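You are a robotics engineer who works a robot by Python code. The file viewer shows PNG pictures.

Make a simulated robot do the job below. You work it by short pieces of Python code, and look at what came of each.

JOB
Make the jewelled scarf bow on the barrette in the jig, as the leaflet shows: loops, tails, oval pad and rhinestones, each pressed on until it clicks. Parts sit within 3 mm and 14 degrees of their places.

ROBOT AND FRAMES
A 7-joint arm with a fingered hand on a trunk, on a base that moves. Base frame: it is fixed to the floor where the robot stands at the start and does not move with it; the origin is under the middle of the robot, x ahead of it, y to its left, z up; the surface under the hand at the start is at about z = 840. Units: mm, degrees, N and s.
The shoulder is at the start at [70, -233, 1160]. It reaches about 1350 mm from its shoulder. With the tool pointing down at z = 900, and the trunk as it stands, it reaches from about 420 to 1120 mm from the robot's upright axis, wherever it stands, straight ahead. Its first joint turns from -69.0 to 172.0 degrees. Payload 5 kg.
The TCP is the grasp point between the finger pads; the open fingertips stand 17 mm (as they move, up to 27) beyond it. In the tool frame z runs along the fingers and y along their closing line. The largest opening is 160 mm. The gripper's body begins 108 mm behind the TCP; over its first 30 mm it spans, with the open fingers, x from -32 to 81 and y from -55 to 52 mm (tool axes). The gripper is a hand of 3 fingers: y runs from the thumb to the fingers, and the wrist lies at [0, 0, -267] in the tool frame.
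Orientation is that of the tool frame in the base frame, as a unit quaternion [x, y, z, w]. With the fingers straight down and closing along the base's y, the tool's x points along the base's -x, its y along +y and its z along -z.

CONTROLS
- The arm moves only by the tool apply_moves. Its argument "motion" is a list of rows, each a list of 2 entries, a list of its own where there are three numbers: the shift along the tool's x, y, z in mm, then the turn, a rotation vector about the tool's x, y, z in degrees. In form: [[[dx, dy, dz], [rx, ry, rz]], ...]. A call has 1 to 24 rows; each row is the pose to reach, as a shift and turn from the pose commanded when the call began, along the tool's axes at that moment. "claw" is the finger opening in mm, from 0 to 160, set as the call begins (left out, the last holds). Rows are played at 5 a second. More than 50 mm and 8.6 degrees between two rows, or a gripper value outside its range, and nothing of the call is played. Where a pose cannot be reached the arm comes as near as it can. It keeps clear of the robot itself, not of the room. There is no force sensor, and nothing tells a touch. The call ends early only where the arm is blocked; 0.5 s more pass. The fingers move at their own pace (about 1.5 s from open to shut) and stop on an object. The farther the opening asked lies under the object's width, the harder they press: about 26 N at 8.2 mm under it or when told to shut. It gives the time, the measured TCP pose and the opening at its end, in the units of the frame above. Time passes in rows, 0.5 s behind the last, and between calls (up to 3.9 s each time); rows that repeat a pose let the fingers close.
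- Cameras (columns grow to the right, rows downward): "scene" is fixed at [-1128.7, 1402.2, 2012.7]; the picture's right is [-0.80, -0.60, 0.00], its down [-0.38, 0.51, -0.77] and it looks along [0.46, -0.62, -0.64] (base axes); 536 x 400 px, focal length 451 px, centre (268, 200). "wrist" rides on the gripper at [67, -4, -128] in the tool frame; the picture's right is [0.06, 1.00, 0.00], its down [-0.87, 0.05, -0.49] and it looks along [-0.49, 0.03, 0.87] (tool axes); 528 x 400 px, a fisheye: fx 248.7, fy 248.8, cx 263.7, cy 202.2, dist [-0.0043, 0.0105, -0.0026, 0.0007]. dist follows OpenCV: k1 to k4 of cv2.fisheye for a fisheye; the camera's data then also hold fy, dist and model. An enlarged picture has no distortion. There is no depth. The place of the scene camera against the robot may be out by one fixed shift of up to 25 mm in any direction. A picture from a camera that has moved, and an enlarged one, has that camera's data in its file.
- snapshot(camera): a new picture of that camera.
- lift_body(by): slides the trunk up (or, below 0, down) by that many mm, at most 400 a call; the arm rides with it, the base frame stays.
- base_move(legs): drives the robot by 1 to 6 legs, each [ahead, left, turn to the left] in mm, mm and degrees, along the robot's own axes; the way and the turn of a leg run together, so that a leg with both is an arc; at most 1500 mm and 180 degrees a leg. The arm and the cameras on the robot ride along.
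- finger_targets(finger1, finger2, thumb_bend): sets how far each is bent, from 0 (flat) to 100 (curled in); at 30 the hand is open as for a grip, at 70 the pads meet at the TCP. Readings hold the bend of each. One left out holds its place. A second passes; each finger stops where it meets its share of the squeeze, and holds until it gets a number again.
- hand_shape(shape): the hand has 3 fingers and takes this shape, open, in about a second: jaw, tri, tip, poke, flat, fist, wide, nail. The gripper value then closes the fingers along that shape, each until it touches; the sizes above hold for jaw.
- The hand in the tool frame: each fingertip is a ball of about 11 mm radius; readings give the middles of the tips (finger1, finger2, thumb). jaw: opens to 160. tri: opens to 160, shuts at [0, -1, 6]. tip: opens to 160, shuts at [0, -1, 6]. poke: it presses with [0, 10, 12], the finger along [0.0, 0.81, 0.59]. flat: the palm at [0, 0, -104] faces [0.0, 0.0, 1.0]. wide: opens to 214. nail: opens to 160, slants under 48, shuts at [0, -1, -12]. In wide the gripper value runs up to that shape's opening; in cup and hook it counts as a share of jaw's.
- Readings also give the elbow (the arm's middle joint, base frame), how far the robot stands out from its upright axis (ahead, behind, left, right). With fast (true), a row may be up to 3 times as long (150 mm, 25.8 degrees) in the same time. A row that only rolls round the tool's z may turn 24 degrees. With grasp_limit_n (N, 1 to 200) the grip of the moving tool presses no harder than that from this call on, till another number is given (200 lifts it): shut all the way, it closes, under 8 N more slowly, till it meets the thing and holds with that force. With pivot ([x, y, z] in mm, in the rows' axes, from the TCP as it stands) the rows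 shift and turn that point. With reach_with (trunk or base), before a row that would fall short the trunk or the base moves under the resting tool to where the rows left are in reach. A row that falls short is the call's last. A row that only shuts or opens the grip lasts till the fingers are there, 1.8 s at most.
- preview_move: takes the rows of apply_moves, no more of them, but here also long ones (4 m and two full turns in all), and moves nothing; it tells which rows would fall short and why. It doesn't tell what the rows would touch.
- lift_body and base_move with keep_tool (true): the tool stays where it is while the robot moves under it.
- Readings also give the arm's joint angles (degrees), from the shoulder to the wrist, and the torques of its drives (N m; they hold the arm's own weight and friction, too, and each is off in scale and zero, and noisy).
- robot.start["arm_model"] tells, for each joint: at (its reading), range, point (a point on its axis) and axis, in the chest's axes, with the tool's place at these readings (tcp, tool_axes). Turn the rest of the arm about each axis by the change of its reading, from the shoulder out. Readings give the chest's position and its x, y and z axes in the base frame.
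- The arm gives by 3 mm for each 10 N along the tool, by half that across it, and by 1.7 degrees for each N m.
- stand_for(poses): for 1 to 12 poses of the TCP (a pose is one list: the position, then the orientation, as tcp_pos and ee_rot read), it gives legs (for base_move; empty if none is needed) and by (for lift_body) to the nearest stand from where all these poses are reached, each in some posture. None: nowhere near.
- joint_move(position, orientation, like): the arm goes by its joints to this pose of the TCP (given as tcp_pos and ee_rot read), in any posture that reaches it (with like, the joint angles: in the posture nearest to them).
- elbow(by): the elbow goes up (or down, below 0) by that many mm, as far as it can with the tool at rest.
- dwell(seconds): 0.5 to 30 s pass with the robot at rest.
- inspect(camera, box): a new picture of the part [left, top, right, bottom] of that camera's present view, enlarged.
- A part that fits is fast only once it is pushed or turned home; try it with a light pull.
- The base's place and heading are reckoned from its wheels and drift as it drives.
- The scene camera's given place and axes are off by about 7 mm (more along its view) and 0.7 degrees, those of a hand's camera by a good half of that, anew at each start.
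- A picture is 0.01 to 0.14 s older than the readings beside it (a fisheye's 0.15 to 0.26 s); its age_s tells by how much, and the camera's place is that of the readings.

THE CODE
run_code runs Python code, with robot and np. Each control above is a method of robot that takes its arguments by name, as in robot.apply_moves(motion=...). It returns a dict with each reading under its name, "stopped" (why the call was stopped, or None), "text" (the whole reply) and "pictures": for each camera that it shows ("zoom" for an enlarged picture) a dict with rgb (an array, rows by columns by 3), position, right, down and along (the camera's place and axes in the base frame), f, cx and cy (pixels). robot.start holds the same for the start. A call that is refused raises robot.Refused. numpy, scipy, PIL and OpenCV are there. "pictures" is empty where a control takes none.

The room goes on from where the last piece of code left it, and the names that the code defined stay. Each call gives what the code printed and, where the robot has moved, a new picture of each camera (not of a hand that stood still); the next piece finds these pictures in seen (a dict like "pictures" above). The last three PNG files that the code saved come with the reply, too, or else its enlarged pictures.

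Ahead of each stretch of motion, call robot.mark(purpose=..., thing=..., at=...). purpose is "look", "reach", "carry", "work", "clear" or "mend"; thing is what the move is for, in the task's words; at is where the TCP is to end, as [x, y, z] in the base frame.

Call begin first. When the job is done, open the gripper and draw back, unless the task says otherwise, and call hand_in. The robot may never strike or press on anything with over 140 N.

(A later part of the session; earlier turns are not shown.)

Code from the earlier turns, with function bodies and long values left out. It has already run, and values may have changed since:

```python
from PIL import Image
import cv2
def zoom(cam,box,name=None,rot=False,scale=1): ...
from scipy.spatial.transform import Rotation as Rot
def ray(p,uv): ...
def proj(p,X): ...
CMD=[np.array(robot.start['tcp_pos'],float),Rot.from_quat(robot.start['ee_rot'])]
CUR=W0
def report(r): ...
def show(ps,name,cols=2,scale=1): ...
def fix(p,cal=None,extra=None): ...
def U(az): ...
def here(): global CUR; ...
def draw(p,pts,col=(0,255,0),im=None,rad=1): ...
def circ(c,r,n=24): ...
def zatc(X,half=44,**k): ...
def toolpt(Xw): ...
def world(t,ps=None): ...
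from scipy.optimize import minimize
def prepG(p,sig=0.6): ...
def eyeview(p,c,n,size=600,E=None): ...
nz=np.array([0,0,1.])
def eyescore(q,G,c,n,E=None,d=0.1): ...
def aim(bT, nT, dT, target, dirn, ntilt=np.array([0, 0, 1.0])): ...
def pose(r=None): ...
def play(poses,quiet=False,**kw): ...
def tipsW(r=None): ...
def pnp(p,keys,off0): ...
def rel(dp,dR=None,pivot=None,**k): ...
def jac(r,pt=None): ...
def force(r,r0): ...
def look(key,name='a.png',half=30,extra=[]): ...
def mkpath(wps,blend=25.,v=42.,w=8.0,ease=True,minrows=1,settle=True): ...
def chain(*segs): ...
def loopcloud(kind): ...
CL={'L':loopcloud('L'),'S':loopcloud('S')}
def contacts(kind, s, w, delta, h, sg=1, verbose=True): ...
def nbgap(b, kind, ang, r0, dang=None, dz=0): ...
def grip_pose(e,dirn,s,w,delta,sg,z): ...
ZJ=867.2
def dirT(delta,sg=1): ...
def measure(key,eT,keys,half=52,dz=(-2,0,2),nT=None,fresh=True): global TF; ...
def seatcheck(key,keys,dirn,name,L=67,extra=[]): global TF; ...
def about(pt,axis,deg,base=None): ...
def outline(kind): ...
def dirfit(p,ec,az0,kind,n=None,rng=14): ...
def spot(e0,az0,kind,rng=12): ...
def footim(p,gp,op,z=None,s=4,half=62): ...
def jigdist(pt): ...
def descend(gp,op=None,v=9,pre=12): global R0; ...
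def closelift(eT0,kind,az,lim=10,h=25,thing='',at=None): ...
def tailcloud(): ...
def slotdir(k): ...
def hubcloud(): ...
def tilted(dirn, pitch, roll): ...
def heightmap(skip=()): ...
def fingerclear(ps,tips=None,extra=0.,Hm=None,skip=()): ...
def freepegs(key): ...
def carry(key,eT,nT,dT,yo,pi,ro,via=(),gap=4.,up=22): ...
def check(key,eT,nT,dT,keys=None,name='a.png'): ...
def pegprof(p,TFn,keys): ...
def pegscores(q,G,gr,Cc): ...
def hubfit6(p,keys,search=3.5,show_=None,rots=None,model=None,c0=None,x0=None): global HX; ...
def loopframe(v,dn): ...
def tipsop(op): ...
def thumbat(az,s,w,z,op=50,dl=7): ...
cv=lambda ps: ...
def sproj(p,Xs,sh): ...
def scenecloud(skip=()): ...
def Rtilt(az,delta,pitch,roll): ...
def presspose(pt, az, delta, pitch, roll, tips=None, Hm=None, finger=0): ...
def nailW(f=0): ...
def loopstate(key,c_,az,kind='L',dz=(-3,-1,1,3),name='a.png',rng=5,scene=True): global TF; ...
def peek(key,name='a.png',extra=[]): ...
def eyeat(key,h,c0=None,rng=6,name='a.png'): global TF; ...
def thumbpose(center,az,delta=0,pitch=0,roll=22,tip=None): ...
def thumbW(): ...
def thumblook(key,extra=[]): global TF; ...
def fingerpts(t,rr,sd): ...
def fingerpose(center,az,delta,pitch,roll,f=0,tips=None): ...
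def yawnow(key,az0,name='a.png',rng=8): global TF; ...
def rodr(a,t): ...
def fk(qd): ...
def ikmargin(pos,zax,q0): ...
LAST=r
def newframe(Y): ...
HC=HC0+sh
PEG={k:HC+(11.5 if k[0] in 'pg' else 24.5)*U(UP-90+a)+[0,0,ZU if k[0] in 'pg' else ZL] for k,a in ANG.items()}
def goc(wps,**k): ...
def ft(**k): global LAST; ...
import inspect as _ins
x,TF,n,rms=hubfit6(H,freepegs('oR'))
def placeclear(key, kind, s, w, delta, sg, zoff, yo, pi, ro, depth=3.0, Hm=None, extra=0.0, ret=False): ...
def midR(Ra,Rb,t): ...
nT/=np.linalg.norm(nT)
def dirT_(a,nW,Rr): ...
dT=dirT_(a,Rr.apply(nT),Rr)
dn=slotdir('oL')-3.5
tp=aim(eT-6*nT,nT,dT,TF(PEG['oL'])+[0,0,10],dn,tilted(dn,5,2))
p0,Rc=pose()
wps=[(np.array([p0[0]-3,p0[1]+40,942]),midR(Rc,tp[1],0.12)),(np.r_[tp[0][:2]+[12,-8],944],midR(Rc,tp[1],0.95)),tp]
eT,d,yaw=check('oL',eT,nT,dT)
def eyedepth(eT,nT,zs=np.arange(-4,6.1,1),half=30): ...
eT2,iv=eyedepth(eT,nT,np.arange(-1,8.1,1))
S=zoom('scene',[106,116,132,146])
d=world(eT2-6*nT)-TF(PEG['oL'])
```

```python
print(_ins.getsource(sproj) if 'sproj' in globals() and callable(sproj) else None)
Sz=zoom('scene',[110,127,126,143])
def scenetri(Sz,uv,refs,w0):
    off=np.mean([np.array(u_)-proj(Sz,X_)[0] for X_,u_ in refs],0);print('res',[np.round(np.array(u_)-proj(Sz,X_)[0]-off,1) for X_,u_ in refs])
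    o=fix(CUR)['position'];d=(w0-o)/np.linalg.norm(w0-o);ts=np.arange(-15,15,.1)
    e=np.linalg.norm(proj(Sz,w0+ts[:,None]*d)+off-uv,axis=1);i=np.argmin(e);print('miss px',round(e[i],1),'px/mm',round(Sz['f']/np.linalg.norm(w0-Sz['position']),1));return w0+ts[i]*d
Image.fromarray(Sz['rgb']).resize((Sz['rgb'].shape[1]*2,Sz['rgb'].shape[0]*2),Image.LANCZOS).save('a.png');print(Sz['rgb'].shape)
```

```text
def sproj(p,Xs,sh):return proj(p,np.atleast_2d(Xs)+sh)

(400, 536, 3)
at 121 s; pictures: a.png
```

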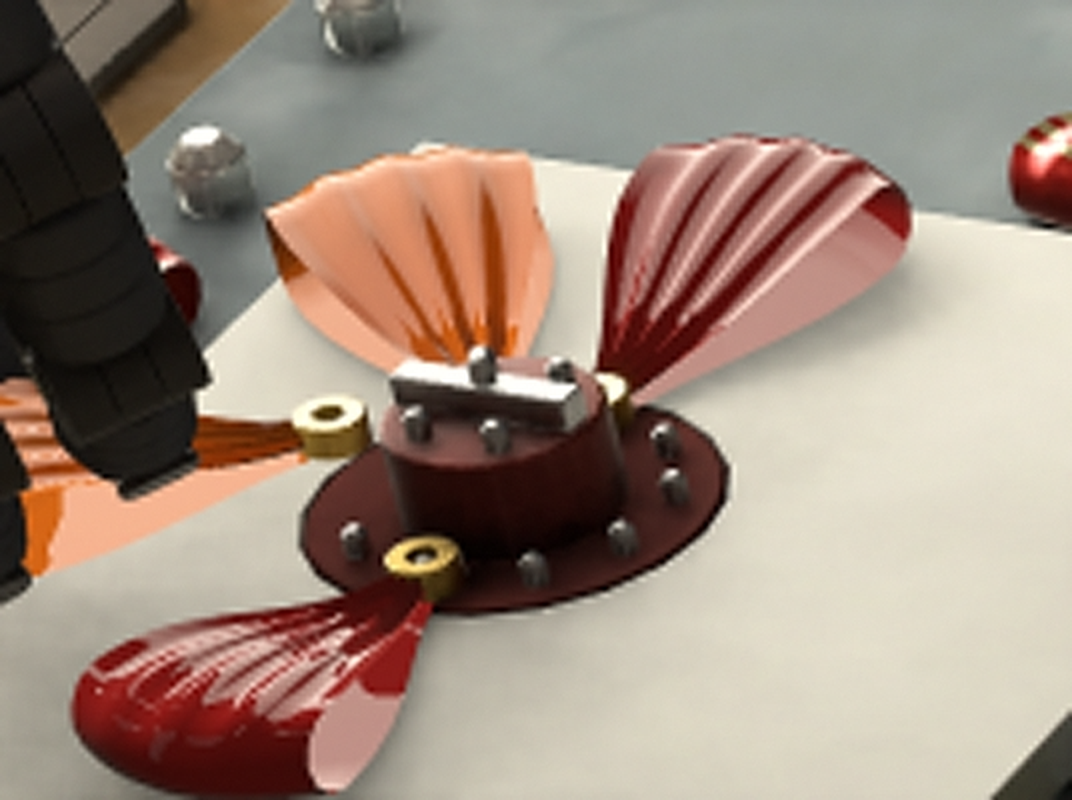

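```python
refs=[(TF(PEG['dL'])+[0,0,1.3],(421/2,555/2)),(TF(PEG['oL']),(351/2,527/2)),(TF(PEG['yL']),(531/2,555/2)),(TF(PEG['c']),(481/2,350/2)),(TF(PEG['pL']),(414/2,410/2)),(TF(PEG['gL']),(492/2,422/2))]
w=scenetri(Sz,np.array([329/2,412/2]),refs,world(eT2));print(np.round(toolpt(w),2))
d=w-6*pose()[1].apply(nT)-TF(PEG['oL']);print(d,loopframe(d,dn))
```

```text
res [array([0.5, 2.1]), array([-0.9,  0.8]), array([ 0.9, -0.8]), array([ 0.3, -2.3]), array([-0.6,  0.4]), array([-0.2, -0.3])]
miss px 0.6 px/mm 3.1
[43.41  4.19 24.86]
[ 0.76158636 -0.59279814 12.82442517] [-0.28 -0.92 12.82]
at 121 s; pictures: none, as the robot has not moved
```

```python
eT=toolpt(w);nT=np.array([0.205,0.15,-0.967]);nT/=np.linalg.norm(nT)
Rr=pose()[1];Fz=zoom('wrist',[205,85,345,240]);a,im=dirfit(Fz,world(eT),dn,'L',n=Rr.apply(nT),rng=6);dT=dirT_(a,Rr.apply(nT),Rr);print('yaw',a-slotdir('oL'))
Hm=heightmap()
dn=slotdir('oL')-3.5
for pi,ro in((4,1),(5,1),(6,1),(6,2),(7,2)):
    tp=aim(eT-6*nT,nT,dT,TF(PEG['oL'])-[0,0,4.2],dn,tilted(dn,pi,ro));print(pi,ro,fingerclear(tp,Hm=Hm),fingerclear(tp,Hm=Hm,extra=3))
tp=aim(eT-6*nT,nT,dT,TF(PEG['oL'])+[0,0,2.2],dn,tilted(dn,6,1.5))
r=goc([tp],v=6,w=2)
def check2(key,eT,nT,name='a.png',keys=None,box=[110,127,126,143]):
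    global TF
    H=zatc(HC+[0,0,880],52);x,TF,n,rms=hubfit6(H,keys or freepegs(key))
    e2,iv=eyedepth(eT,nT,zs=[0.]);d=world(e2-6*nT)-TF(PEG[key])
    print('hub',np.round(x,2),round(rms,2),'eT',np.round(e2,2),'eyelet bottom - peg top',np.round(d,2),'loopframe',loopframe(d,slotdir(key)))
    show([draw(H,[TF(PEG[k]) for k in PEG]),iv,zoom('scene',box)],name,cols=3);return e2,d
eT,d=check2('oL',eT,nT)
```

```text
yaw -4.472688465688151
4 1 [7.9 1.9 1.7] [ 5.4 -2.3  1.2]
5 1 [8.4 2.8 2.6] [ 5.7 -1.4  2.1]
6 1 [8.8 3.4 3.5] [ 6.3 -0.5  3. ]
6 2 [9.5 4.  2.9] [6.7 0.1 2.3]
7 2 [10.2  4.9  3.8] [7.5 0.8 3.2]
t 122.4 tcp [631.  398.7 901.3] psi -108.5 err [-0.3  2.2  1.6] rot err [ 0.12 -0.11 -0.13] w 29.1 stop None
  tips [[14.8, 20.9, 4.9], [-14.8, 31.0, 7.2], [-0.4, -24.2, 4.0]] bend [65.0, 60.0, 64.0]
  q [114.5, 4.5, -114.9, 87.6, -67.3, 36.5, 33.5] tq [50.04, 5.78, 16.12, -7.76, -0.31, 0.41, 0.0]
[(np.float64(24.9), np.float64(19.12))]
hub [ 0.45 -1.22  0.87  0.07 -0.   -1.35] 0.2 eT [43.36  4.11 24.86] eyelet bottom - peg top [ 0.64 -0.13  3.06] loopframe [ 0.07 -0.65  3.06]
at 122 s; pictures: scene, wrist, a.png
```

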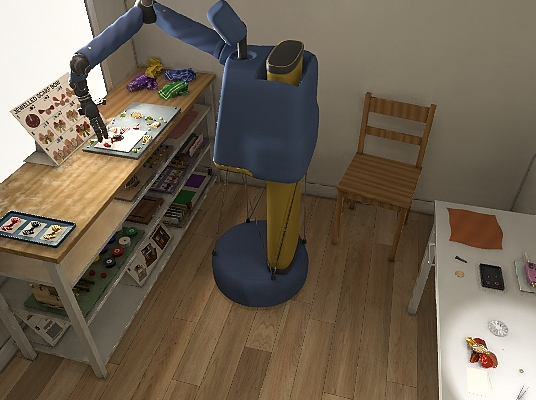

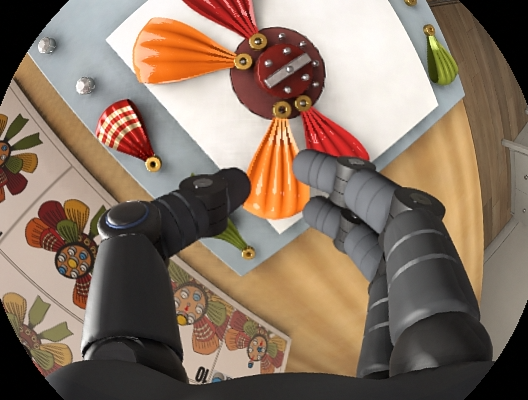

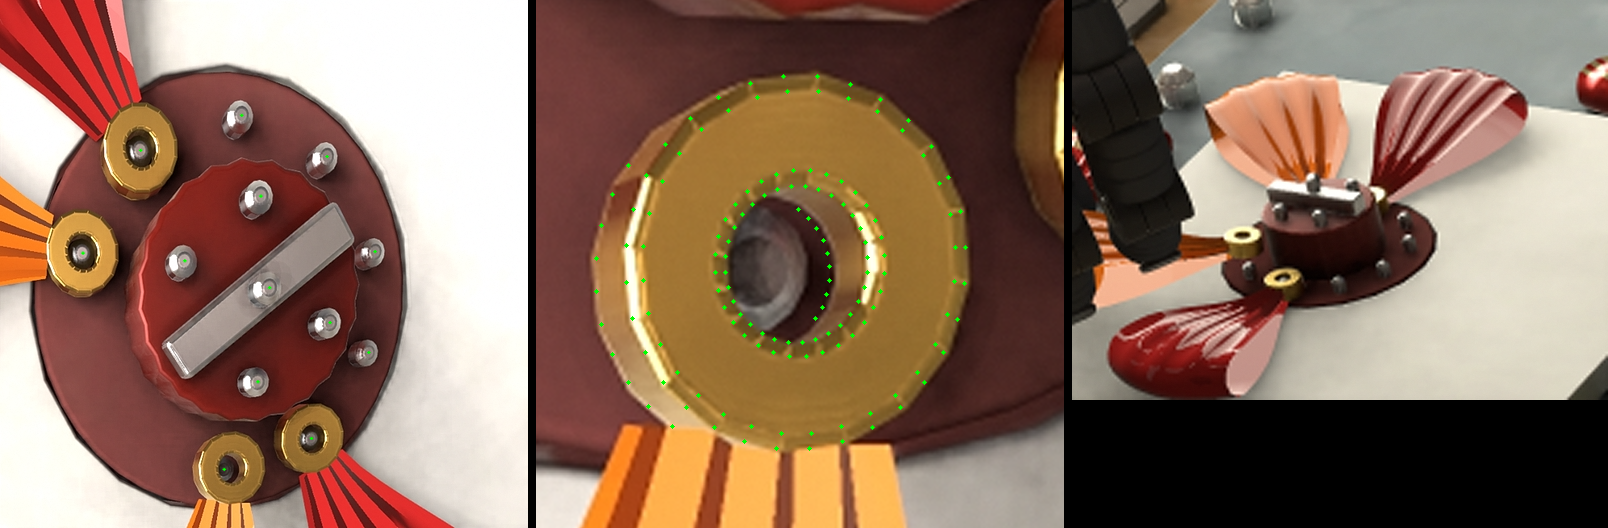

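```python
robot.mark(purpose='work',thing='orange loop',at=[float(a) for a in pose()[0]-[0,0,8]])
R0=dict(LAST);b=CMD[0]-np.r_[d[:2],0]
r=play([(b-[0,0,z],CMD[1]) for z in (1.5,3.5,6,8,9,9.05)])
print(force(LAST,R0))
eT,d=check2('oL',eT,nT)
```

```text
t 124.1 tcp [629.7 398.3 891.4] psi -108.5 err [-1.   1.7  0.8] rot err [ 0.06 -0.01 -0.13] w 26.9 stop None
  tips [[14.3, 21.1, 5.5], [-14.9, 26.2, 5.0], [0.0, -20.0, 3.1]] bend [65.0, 62.0, 64.0]
  q [114.2, 4.4, -115.5, 87.9, -66.3, 36.1, 34.0] tq [50.86, 3.54, 14.59, -8.18, -0.19, 0.32, 0.08]
[-0.3 -0.5  0.4]
[(np.float64(24.9), np.float64(11.22))]
hub [-0.19 -1.16  0.9   0.08  0.02 -1.44] 0.23 eT [43.58  4.15 24.89] eyelet bottom - peg top [-1.   -0.25 -6.15] loopframe [-0.54  0.88 -6.15]
at 124 s; pictures: scene, wrist, a.png
```

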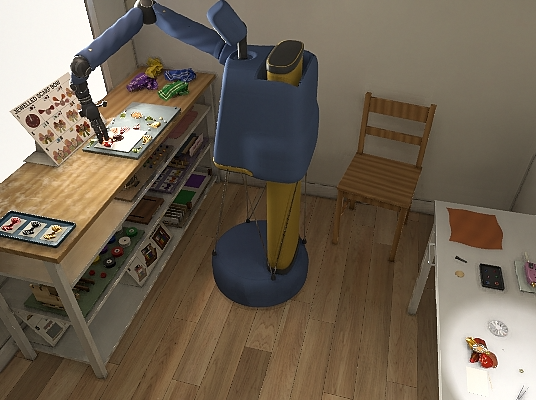

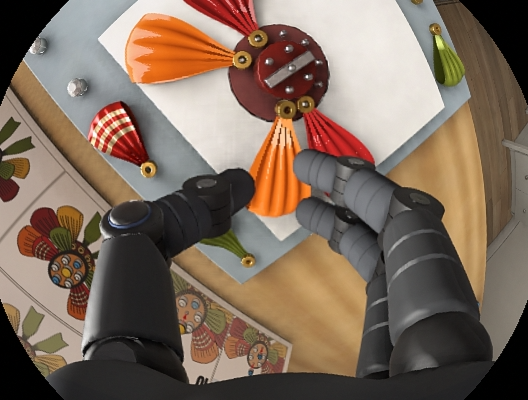

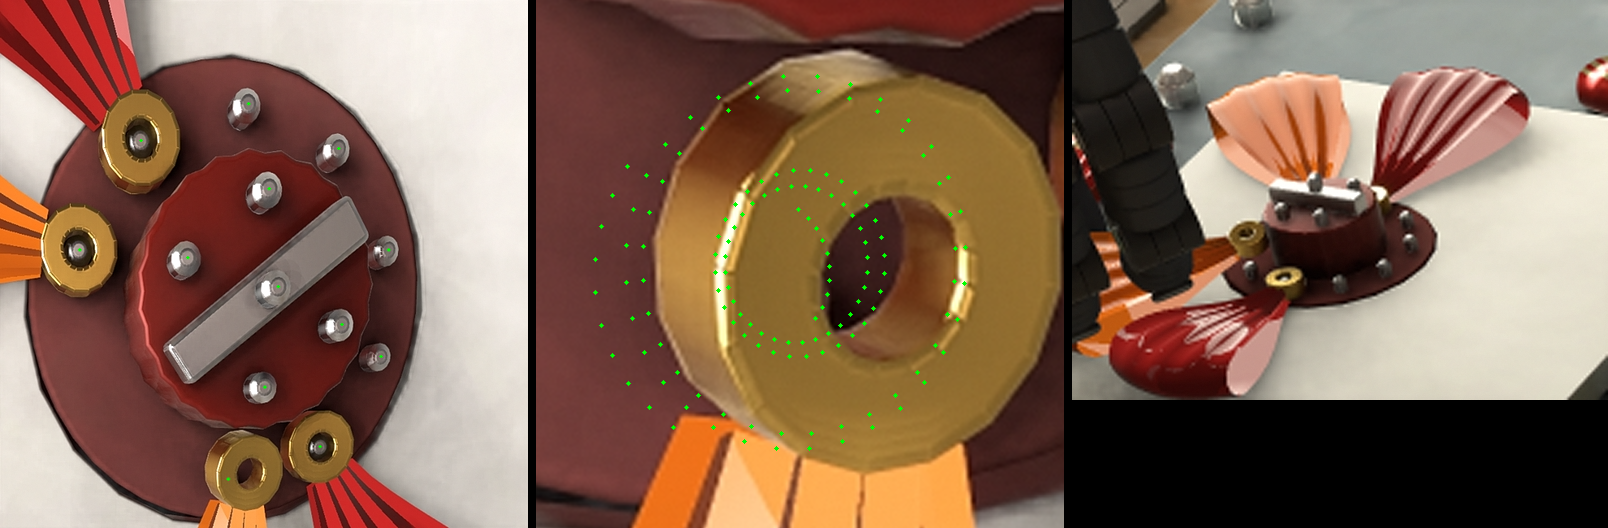

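```python
Fz=zoom('wrist',[205,85,345,240])
S=zoom('scene',[102,122,128,148])
show([Fz,S],'a.png',scale=1.5)
```

```text
at 124 s; pictures: a.png
```

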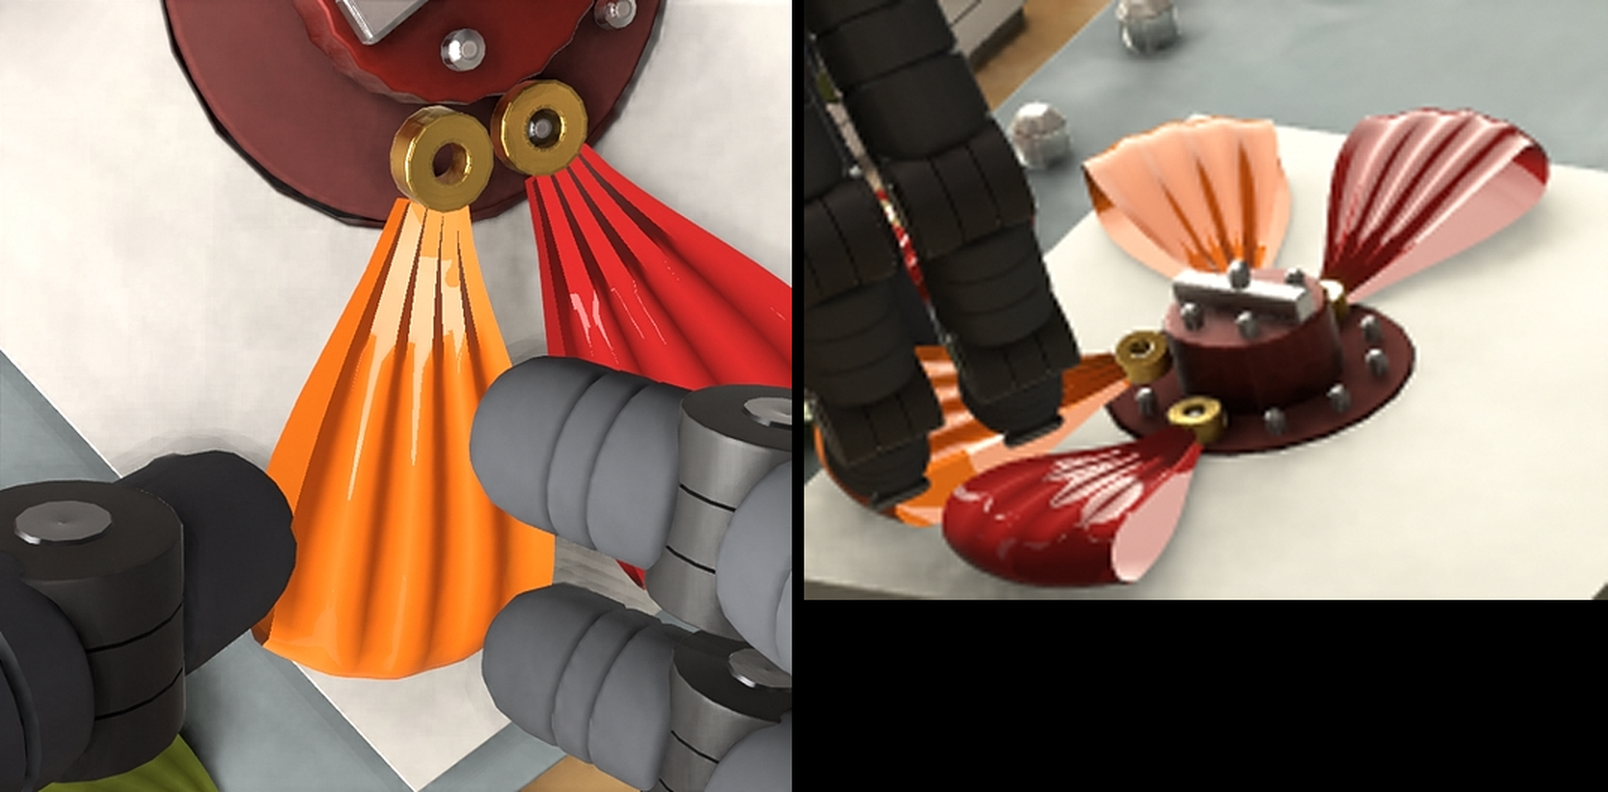

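```python
p=zatc(world(eT)+[0,0,3],30);Sz=zoom('scene',[110,127,126,143])
q=fix(p);Rr=pose()[1]
Image.fromarray(p['rgb']).save('b.png')
Image.fromarray(Sz['rgb']).resize((1072,800),Image.LANCZOS).save('a.png')
```

```text
at 124 s; pictures: b.png, a.png
```

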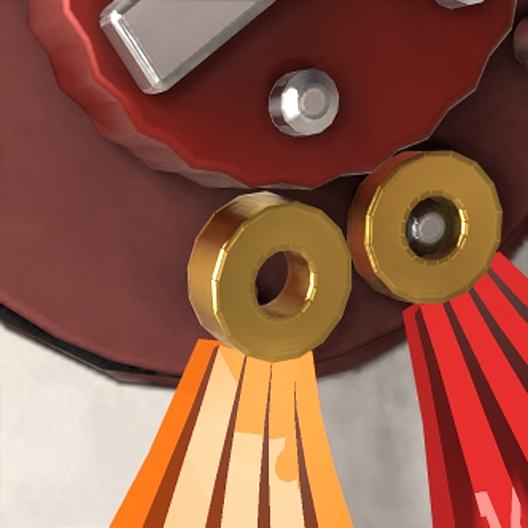

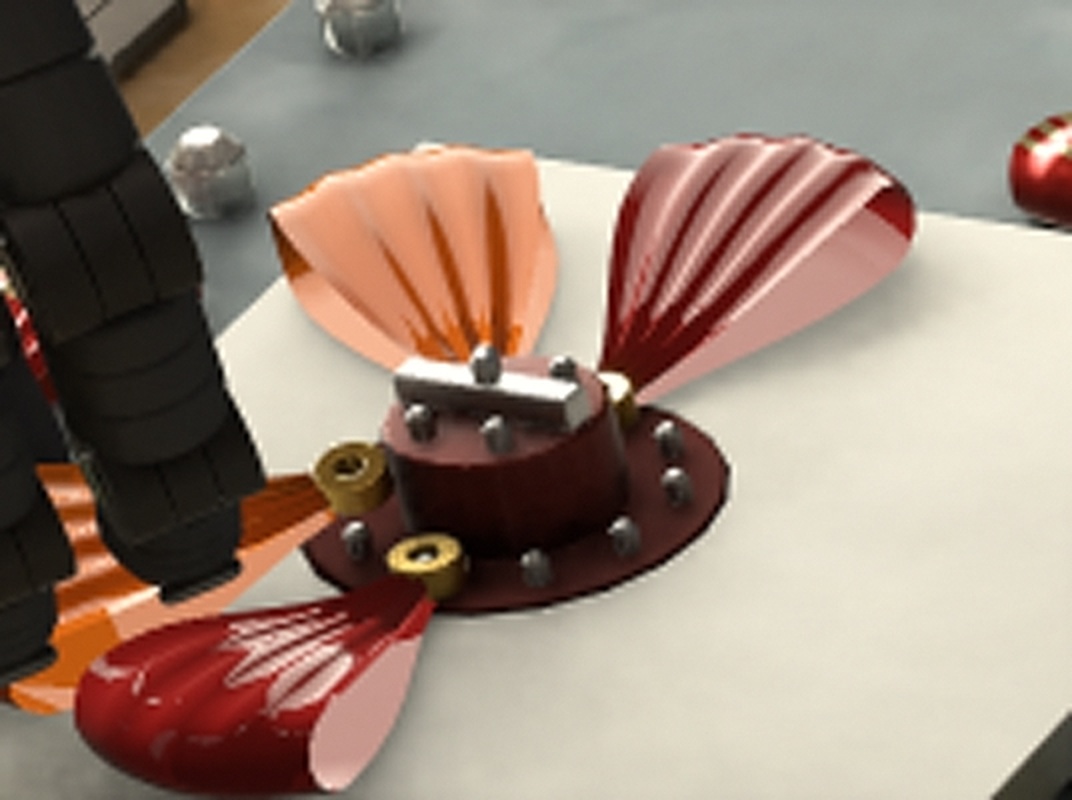

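```python
def ray_(p,uv):
    d=ray(fix(p),uv);return d/np.linalg.norm(d)
w0=q['position']+ray_(p,(285,281))*148
refs=[(TF(PEG['dL'])+[0,0,1.3],(424/2,553/2)),(TF(PEG['oL']),(354/2,526/2)),(TF(PEG['yL']),(534/2,554/2)),(TF(PEG['c']),(484/2,349/2)),(TF(PEG['pL']),(417/2,409/2)),(TF(PEG['gL']),(495/2,421/2))]
w=scenetri(Sz,np.array([348/2,463/2]),refs,w0);print(np.round(toolpt(w),2),loopframe(w-TF(PEG['oL']),dn))
G=prepG(p,0.5);res=[]
d_=w-q['position'];d_/=np.linalg.norm(d_);a_=np.cross(d_,[1,0,0]);a_/=np.linalg.norm(a_);b_=np.cross(d_,a_)
for nx in np.arange(-.2,.21,.04):
    for ny in np.arange(.2,.55,.04):
        n_=np.array([nx,ny,-1]);n_/=np.linalg.norm(n_);nW=Rr.apply(n_)
        res.append(max((eyescore(q,G,w+a_*u+b_*v,nW),nx,ny,u,v) for u in np.arange(-.2,.21,.1) for v in np.arange(-.2,.21,.1)))
res.sort(reverse=True);print(np.round(res[:5],2))
_,nx,ny,u,v=res[0];nT=np.array([nx,ny,-1]);nT/=np.linalg.norm(nT);w=w+a_*u+b_*v;eT=toolpt(w)
Fz=zoom('wrist',[205,85,345,240]);a,im=dirfit(Fz,w,dn,'L',n=Rr.apply(nT),rng=8);dT=dirT_(a,Rr.apply(nT),Rr)
print('eT',eT,'nT',nT,'n loopframe',loopframe(Rr.apply(nT),dn),'yaw',a-slotdir('oL'),'bottom-peg',loopframe(w-6*Rr.apply(nT)-TF(PEG['oL']),dn))
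Rl=Rot.align_vectors([Rr.apply(nT)],[nz])[0]*Rot.from_euler('z',a,degrees=True);b0=w-6*Rr.apply(nT)
Wc=b0+Rl.apply(CL['L']);print('lowest',Wc[:,2].min()-ZJ,CL['L'][np.argmin(Wc[:,2])])
for t in tipsW():print('tip in loop',np.round(Rl.inv().apply(t-b0),1))
for f in range(3):print('nail in loop',np.round(Rl.inv().apply(nailW(f)-b0),1))
show([eyeview(p,w,Rr.apply(nT),528),im],'a.png')
```

```text
res [array([0.2, 1.7]), array([-0.9,  0.6]), array([ 0.6, -0.4]), array([ 0.6, -2.2]), array([-0.4,  0.4]), array([-0.2, -0.1])]
miss px 2.1 px/mm 3.1
[45.04  6.15 14.22] [-1.63  0.73 10.75]
[[17.62  0.    0.32 -0.2   0.  ]
 [17.54  0.    0.28 -0.2  -0.1 ]
 [17.51  0.04  0.28 -0.2  -0.1 ]
 [17.26  0.04  0.32 -0.2   0.  ]
 [16.96  0.08  0.32 -0.2   0.  ]]
eT [44.85086045  6.21795978 14.18767296] nT [ 2.64350804e-17  3.04775727e-01 -9.52424147e-01] n loopframe [0.09 0.14 0.99] yaw -0.2830048938452592 bottom-peg [-1.98 -0.02  4.86]
lowest 2.501904043786112 [5.39765217e+01 2.06704035e+01 1.65862965e-02]
tip in loop [30.5 11.5 18.8]
tip in loop [59.7 16.3 20.8]
tip in loop [ 44.9 -28.3   8.6]
nail in loop [37.5 16.8  7.3]
nail in loop [66.7 21.5  9.3]
nail in loop [ 51.9 -33.5  -6.5]
at 124 s; pictures: a.png
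```

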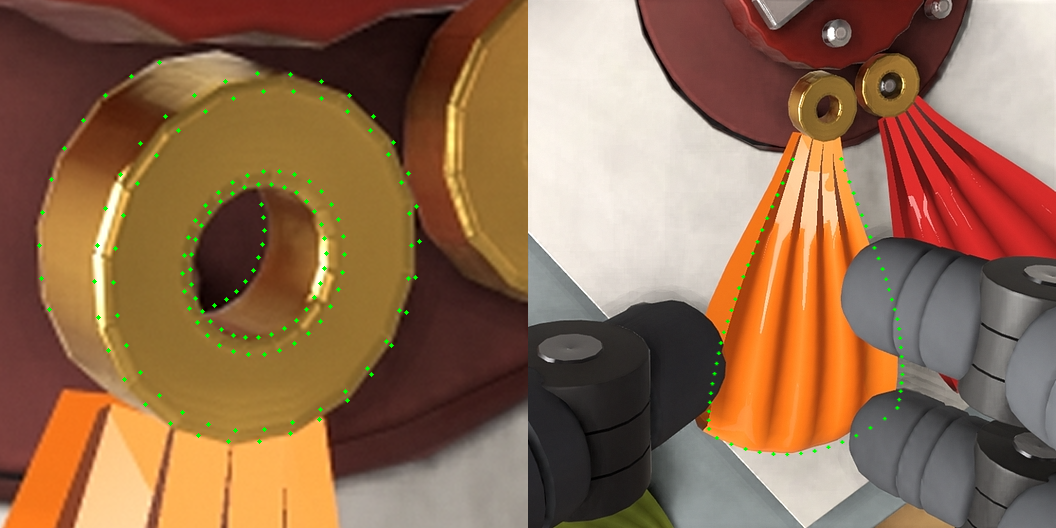

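```python
def pivotpose(eT,nT,target,cornerW,dn):
    # turn about the loop's cross axis so that the eyelet bottom gets to target and the corner keeps its height
    p,R=pose();b=world(eT-6*nT);arm=(cornerW-b)@U(dn);ang=-np.degrees((b[2]-target[2])/arm)
    Q=Rot.from_rotvec(U(dn+90)*np.radians(ang));R2=Q*R
    return (target-R2.apply(eT-6*nT),R2),ang
corner=Wc[np.argmin(Wc[:,2])]
tp,ang=pivotpose(eT,nT,TF(PEG['oL'])+[0,0,1.5],corner,dn);print(ang,np.round(tp[0]-pose()[0],1),fingerclear(tp,Hm=Hm))
robot.mark(purpose='mend',thing='orange loop',at=[float(a) for a in tp[0]])
r=goc([tp],v=2.5,w=1.5)
eT,d=check2('oL',eT,nT)
```

```text
-3.6890131564790303 [ 0.3  0.9 -0.4] [ 6.  11.2  3.5]
t 125.5 tcp [631.4 399.1 892. ] psi -108.7 err [0.4 1.6 1.8] rot err [-0.32 -0.03  0.09] w 25.4 stop None
  tips [[14.3, 21.1, 5.5], [-15.0, 24.5, 6.0], [-0.9, -21.3, 4.0]] bend [65.0, 62.0, 65.0]
  q [113.7, 6.7, -114.1, 90.6, -64.0, 32.4, 35.9] tq [50.27, 3.5, 15.71, -7.3, 0.23, -0.04, 0.17]
[(np.float64(14.2), np.float64(17.47))]
hub [-0.24 -0.4  -0.31  0.39 -0.25 -1.95] 0.25 eT [44.61  6.04 14.17] eyelet bottom - peg top [ 0.56 -0.02  2.05] loopframe [ 0.15 -0.54  2.05]
at 126 s; pictures: scene, wrist, a.png
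```

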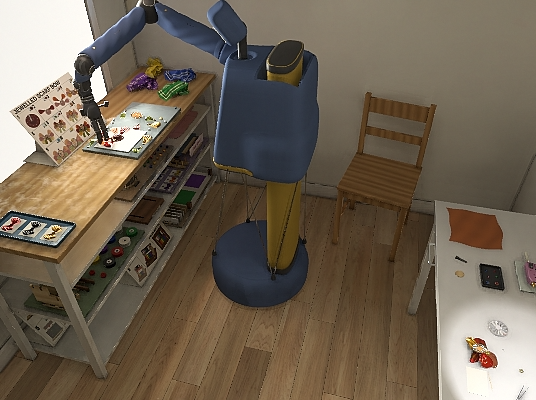

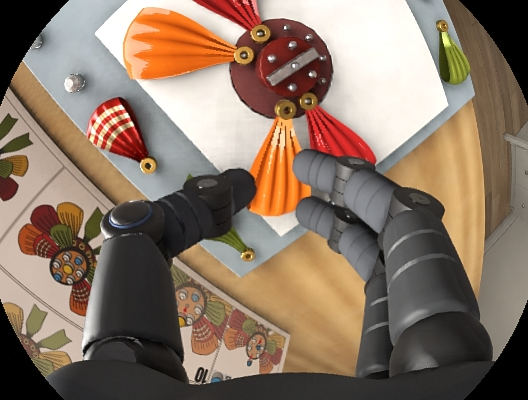

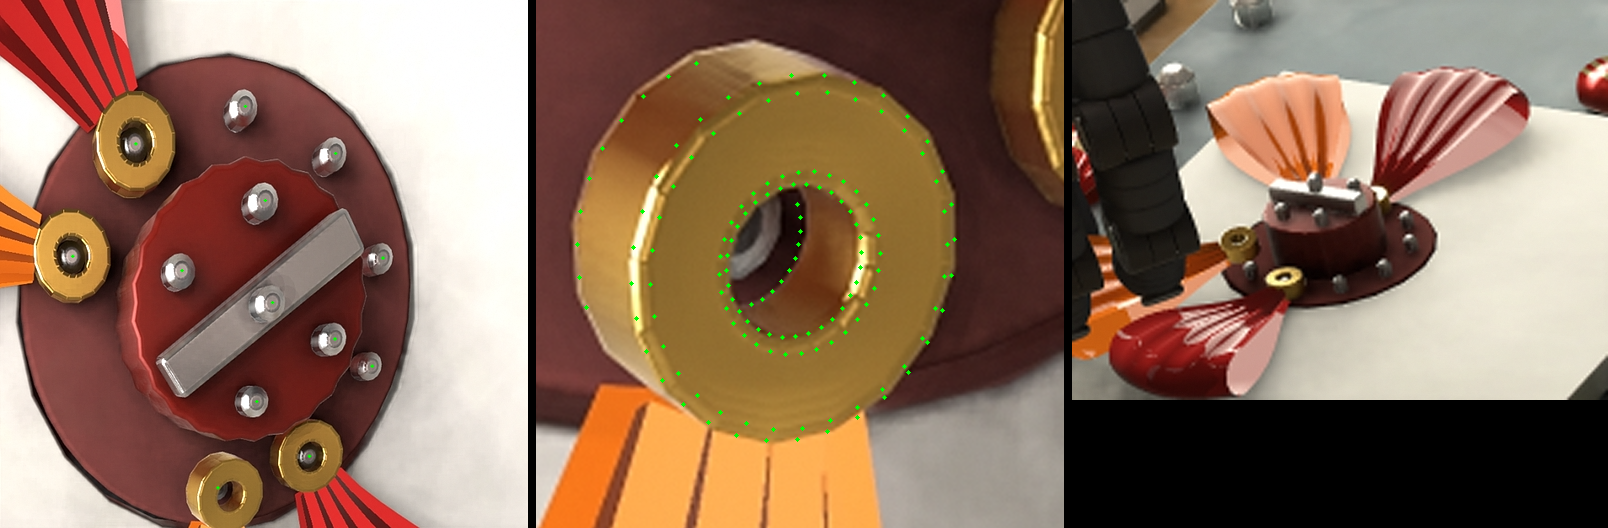

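```python
def fitn(eT,nT,rng=0.12,st=0.03,half=30):
    w=world(eT);p=zatc(w,half);q=fix(p);G=prepG(p,0.5);Rr=pose()[1];res=[]
    d_=w-q['position'];d_/=np.linalg.norm(d_);a_=np.cross(d_,[1,0,0]);a_/=np.linalg.norm(a_);b_=np.cross(d_,a_)
    for nx in nT[0]/-nT[2]+np.arange(-rng,rng+.001,st):
        for ny in nT[1]/-nT[2]+np.arange(-rng,rng+.001,st):
            n_=np.array([nx,ny,-1]);n_/=np.linalg.norm(n_);nW=Rr.apply(n_)
            res.append(max((eyescore(q,G,w+a_*u+b_*v,nW),nx,ny,u,v) for u in np.arange(-.2,.21,.1) for v in np.arange(-.2,.21,.1)))
    res.sort(reverse=True);_,nx,ny,u,v=res[0];n=np.array([nx,ny,-1]);n/=np.linalg.norm(n);w=w+a_*u+b_*v
    return toolpt(w),n,res[0][0],eyeview(p,w,Rr.apply(n),528)
eT,nT,sc,iv=fitn(eT,nT);print(eT,nT,sc)
Sz=zoom('scene',[110,127,126,143])
show([iv,np.array(Image.fromarray(Sz['rgb']).resize((1072,800),Image.LANCZOS))[300:700,200:730]],'a.png')
Image.fromarray(Sz['rgb']).resize((1072,800),Image.LANCZOS).save('b.png')
```

```text
[44.60721586  6.04160271 14.16947691] [-0.02880092  0.27840891 -0.96003072] 17.618116
at 126 s; pictures: a.png, b.png
```

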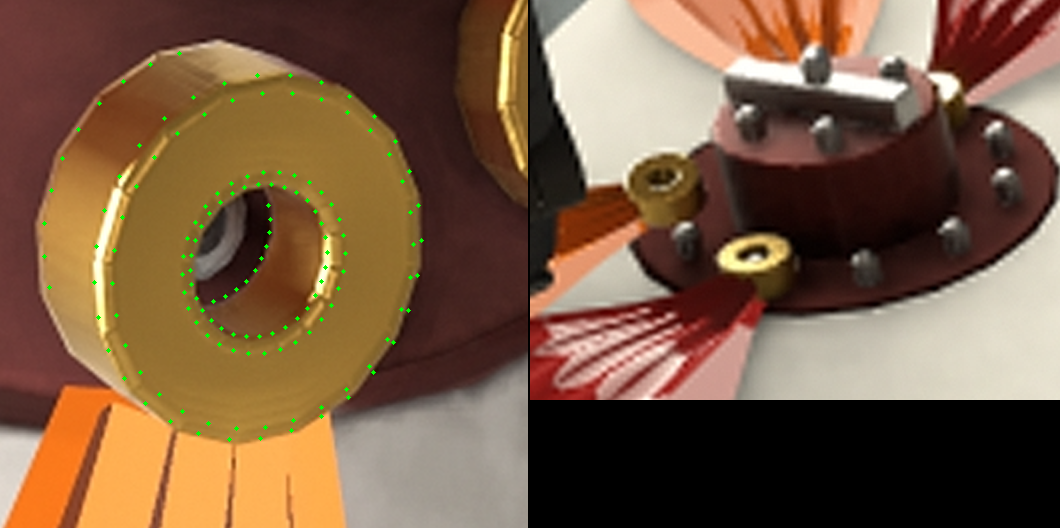

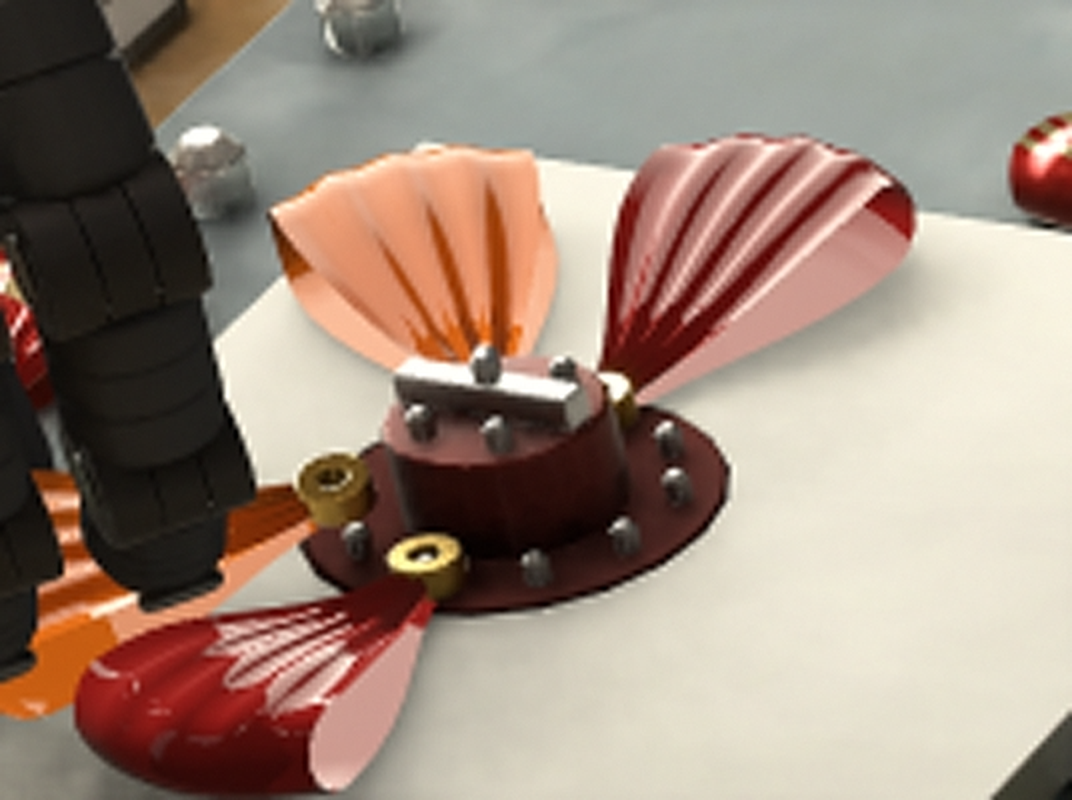

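```python
refs=[(TF(PEG['dL'])+[0,0,1.3],(424/2,553/2)),(TF(PEG['oL']),(354/2,526/2)),(TF(PEG['yL']),(534/2,554/2)),(TF(PEG['c']),(484/2,349/2)),(TF(PEG['pL']),(417/2,409/2)),(TF(PEG['gL']),(495/2,421/2))]
w=scenetri(Sz,np.array([331/2,475/2]),refs,world(eT));print(np.round(toolpt(w),2))
Rr=pose()[1];nW=Rr.apply(nT);print('bottom-peg',loopframe(w-6*nW-TF(PEG['oL']),dn),'n',loopframe(nW,dn))
off=np.mean([np.array(u_)-proj(Sz,X_)[0] for X_,u_ in refs],0)
im=np.array(Image.fromarray(Sz['rgb']).resize((1072,800),Image.LANCZOS));Q=Rot.align_vectors([nW],[nz])[0]
for pts in (w+Q.apply(circ([0,0,0],5.2)),w+Q.apply(circ([0,0,-6],5.2)),[TF(PEG[k]) for k in PEG]):
    for u,v in (proj(Sz,pts)+off)*2:cv2.circle(im,(int(u),int(v)),1,(0,255,0),-1)
# wrist: predicted peg top seen through the hole
p=zatc(world(eT),26);im2=draw(p,np.r_[circ(TF(PEG['oL']),0.9),circ(TF(PEG['oL'])-[0,0,1.2],2)],rad=1)
show([cv2.resize(im[330:630,250:550],(528,528),interpolation=cv2.INTER_CUBIC),im2],'a.png')
```

```text
res [array([0.7, 1.8]), array([-0.7,  1.2]), array([ 1.2, -0.9]), array([-0. , -2.3]), array([-0.8,  0.6]), array([-0.4, -0.4])]
miss px 4.9 px/mm 3.1
[44.73  5.96 13.28]
bottom-peg [-0.08 -0.61  2.9 ] n [0.06 0.11 0.99]
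at 126 s; pictures: a.png
```

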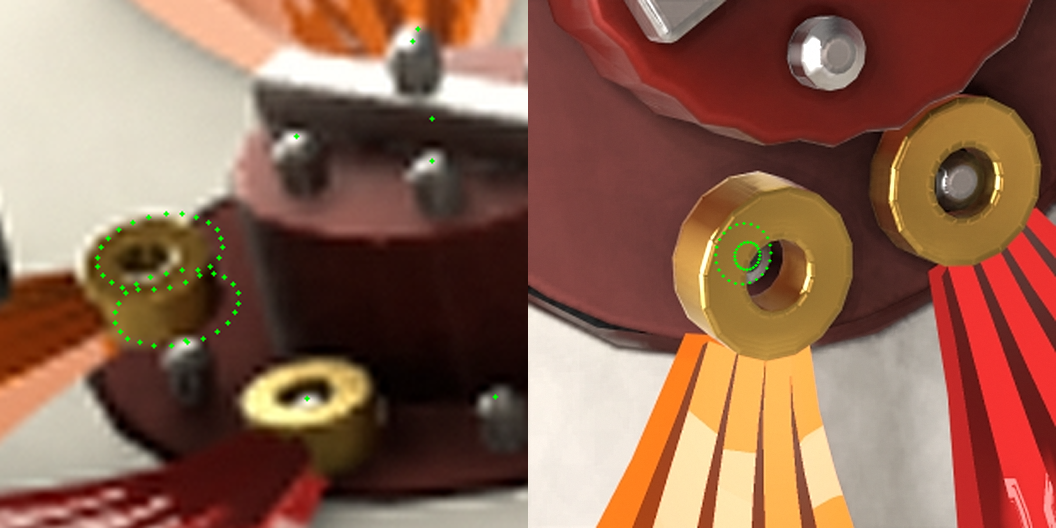

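```python
r1=robot.snapshot(camera='wrist');print(r1['text'][:600]);print({k:v for k,v in r1['pictures']['wrist'].items() if k!='rgb'})
r2=robot.inspect(camera='scene',box=[110,127,126,143]);print(r2['text'][:400]);print({k:v for k,v in r2['pictures']['zoom'].items() if k!='rgb'})
here();p=zatc(world(eT),26)
show([cv2.resize(r2['pictures']['zoom']['rgb'][165:315,125:275],(528,528),interpolation=cv2.INTER_CUBIC),p],'a.png')
```

```text
taken
{'position': array([ 635.7,  331.7, 1018.6]), 'right': array([-0.9488,  0.2621,  0.1765]), 'down': array([0.315 , 0.8282, 0.4636]), 'along': array([-0.0246,  0.4954, -0.8683]), 'f': 248.7, 'cx': 263.7, 'cy': 202.2, 'fy': 248.8, 'dist': array([-0.0043,  0.0105, -0.0026,  0.0007]), 'model': 'fisheye', 'age_s': 0.195}
16.00 times; it has an f, cx and cy of its own
{'position': array([-1128.8,  1402.1,  2012.7]), 'right': array([-0.7991, -0.6012,  0.    ]), 'down': array([-0.3825,  0.5084, -0.7715]), 'along': array([ 0.4639, -0.6165, -0.6362]), 'f': 7217.5, 'cx': 2668.0, 'cy': 1240.0, 'age_s': 0.05}
at 126 s; pictures: a.png
```

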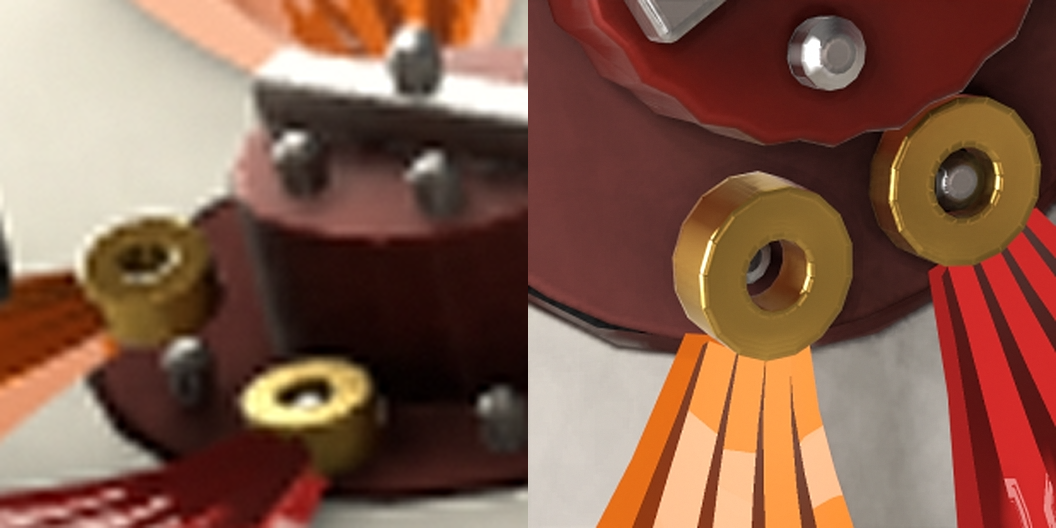

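```python
LAST=robot.dwell(seconds=0.5);report(LAST);here()
eT,d=check2('oL',eT,nT)
Sz=zoom('scene',[110,127,126,143]);p=zatc(world(eT),26)
show([cv2.resize(Sz['rgb'][165:315,125:275],(528,528),interpolation=cv2.INTER_CUBIC),p],'b.png')
```

```text
t 126.0 tcp [631.3 399.  892.1] psi -108.8 err [0.3 1.5 1.9] rot err [-0.16 -0.06  0.15] w 25.4 stop None
  tips [[14.3, 21.1, 5.5], [-15.0, 24.5, 6.0], [-0.9, -21.3, 4.0]] bend [65.0, 62.0, 65.0]
  q [113.7, 6.7, -114.1, 90.7, -64.0, 32.3, 36.0] tq [50.28, 3.91, 15.35, -6.29, -0.04, 0.22, 0.18]
[(np.float64(14.2), np.float64(17.74))]
hub [-0.19 -2.   -0.07  0.13 -0.02 -1.52] 0.18 eT [44.55  6.15 14.15] eyelet bottom - peg top [0.29 1.45 1.96] loopframe [1.47 0.16 1.96]
at 126 s; pictures: scene, wrist, a.png, b.png
```

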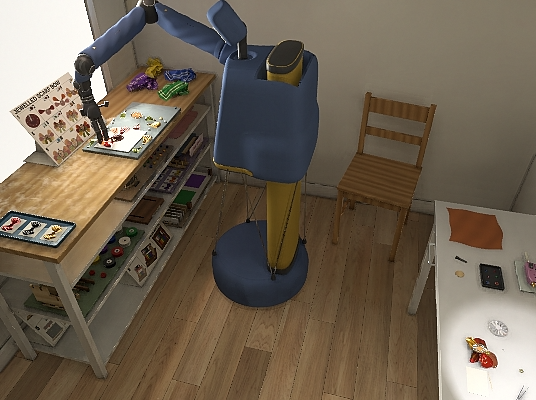

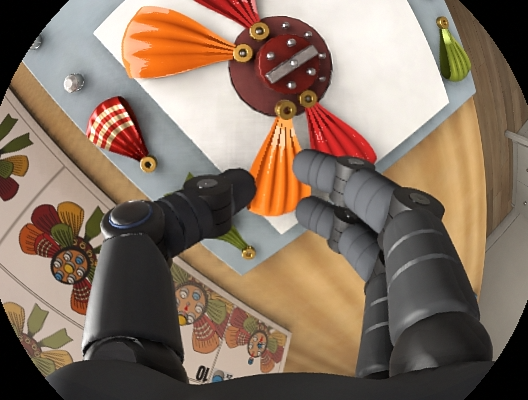

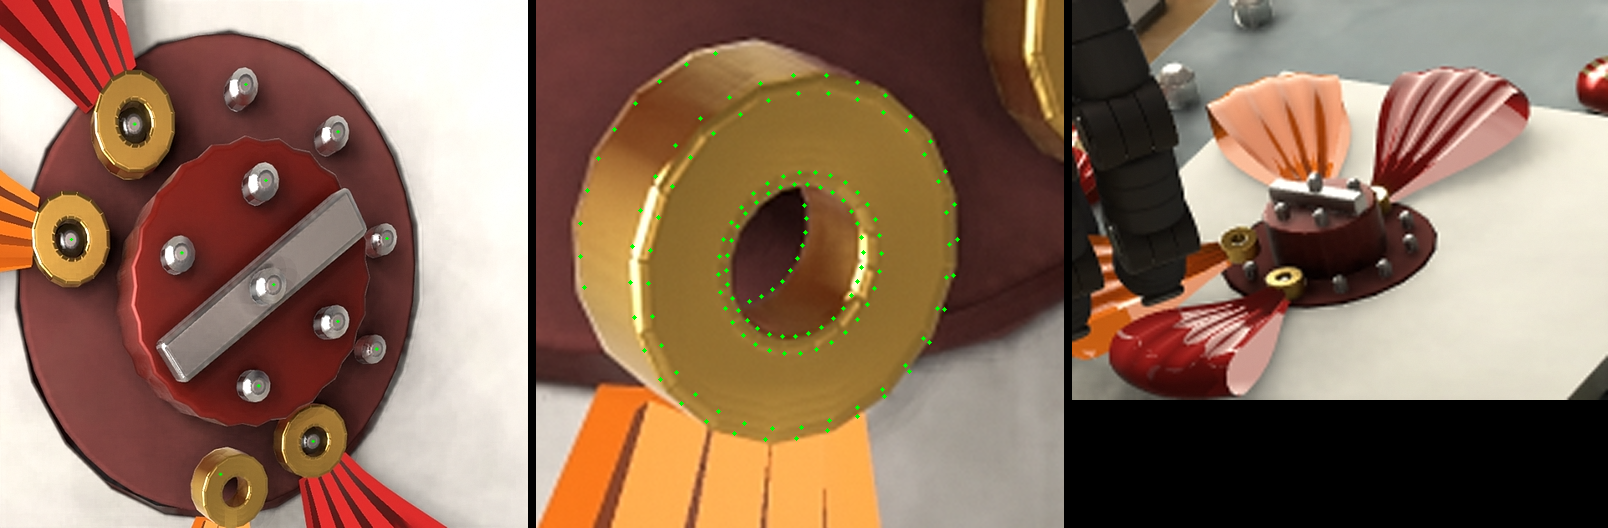

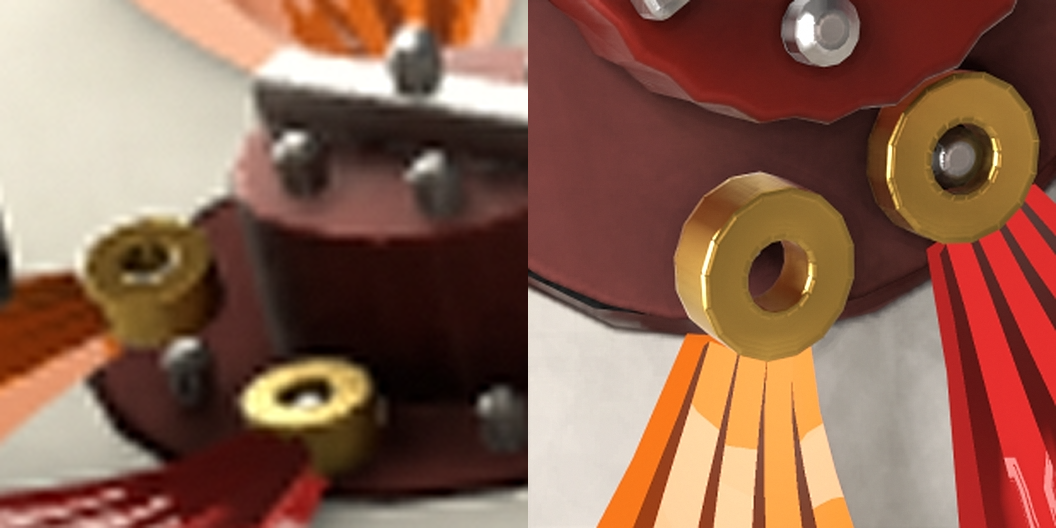

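```python
def still(t=0.5):
    global LAST
    LAST=robot.dwell(seconds=t);here()
def nudge(dv,n=2,R=None,settle=3):
    p,Rc=CMD[0].copy(),CMD[1];dv=np.array(dv,float)
    rows=[(p+dv*(i+1)/n,Rc) for i in range(n)]+[(p+dv+[0,0,-0.002*(i+1)],Rc) for i in range(settle)]
    return play(rows)
r=nudge([-0.29,-1.45,-0.7],n=1)
eT,d=check2('oL',eT,nT)
```

```text
t 126.9 tcp [630.4 398.4 891. ] psi -109.0 err [-0.3  2.4  1.5] rot err [-0.19 -0.24  0.39] w 25.4 stop None
  tips [[14.3, 21.1, 5.5], [-15.0, 24.5, 6.0], [-0.9, -21.3, 4.0]] bend [65.0, 62.0, 65.0]
  q [113.7, 7.1, -114.0, 91.0, -63.9, 32.1, 36.1] tq [49.2, 4.71, 14.07, -5.87, -0.51, 0.3, 0.09]
[(np.float64(14.2), np.float64(18.02))]
hub [-1.52 -1.84  0.48  0.03  0.02 -1.51] 0.14 eT [44.55  6.15 14.15] eyelet bottom - peg top [0.07 0.11 1.56] loopframe [ 0.13 -0.04  1.56]
at 127 s; pictures: scene, wrist, a.png
```

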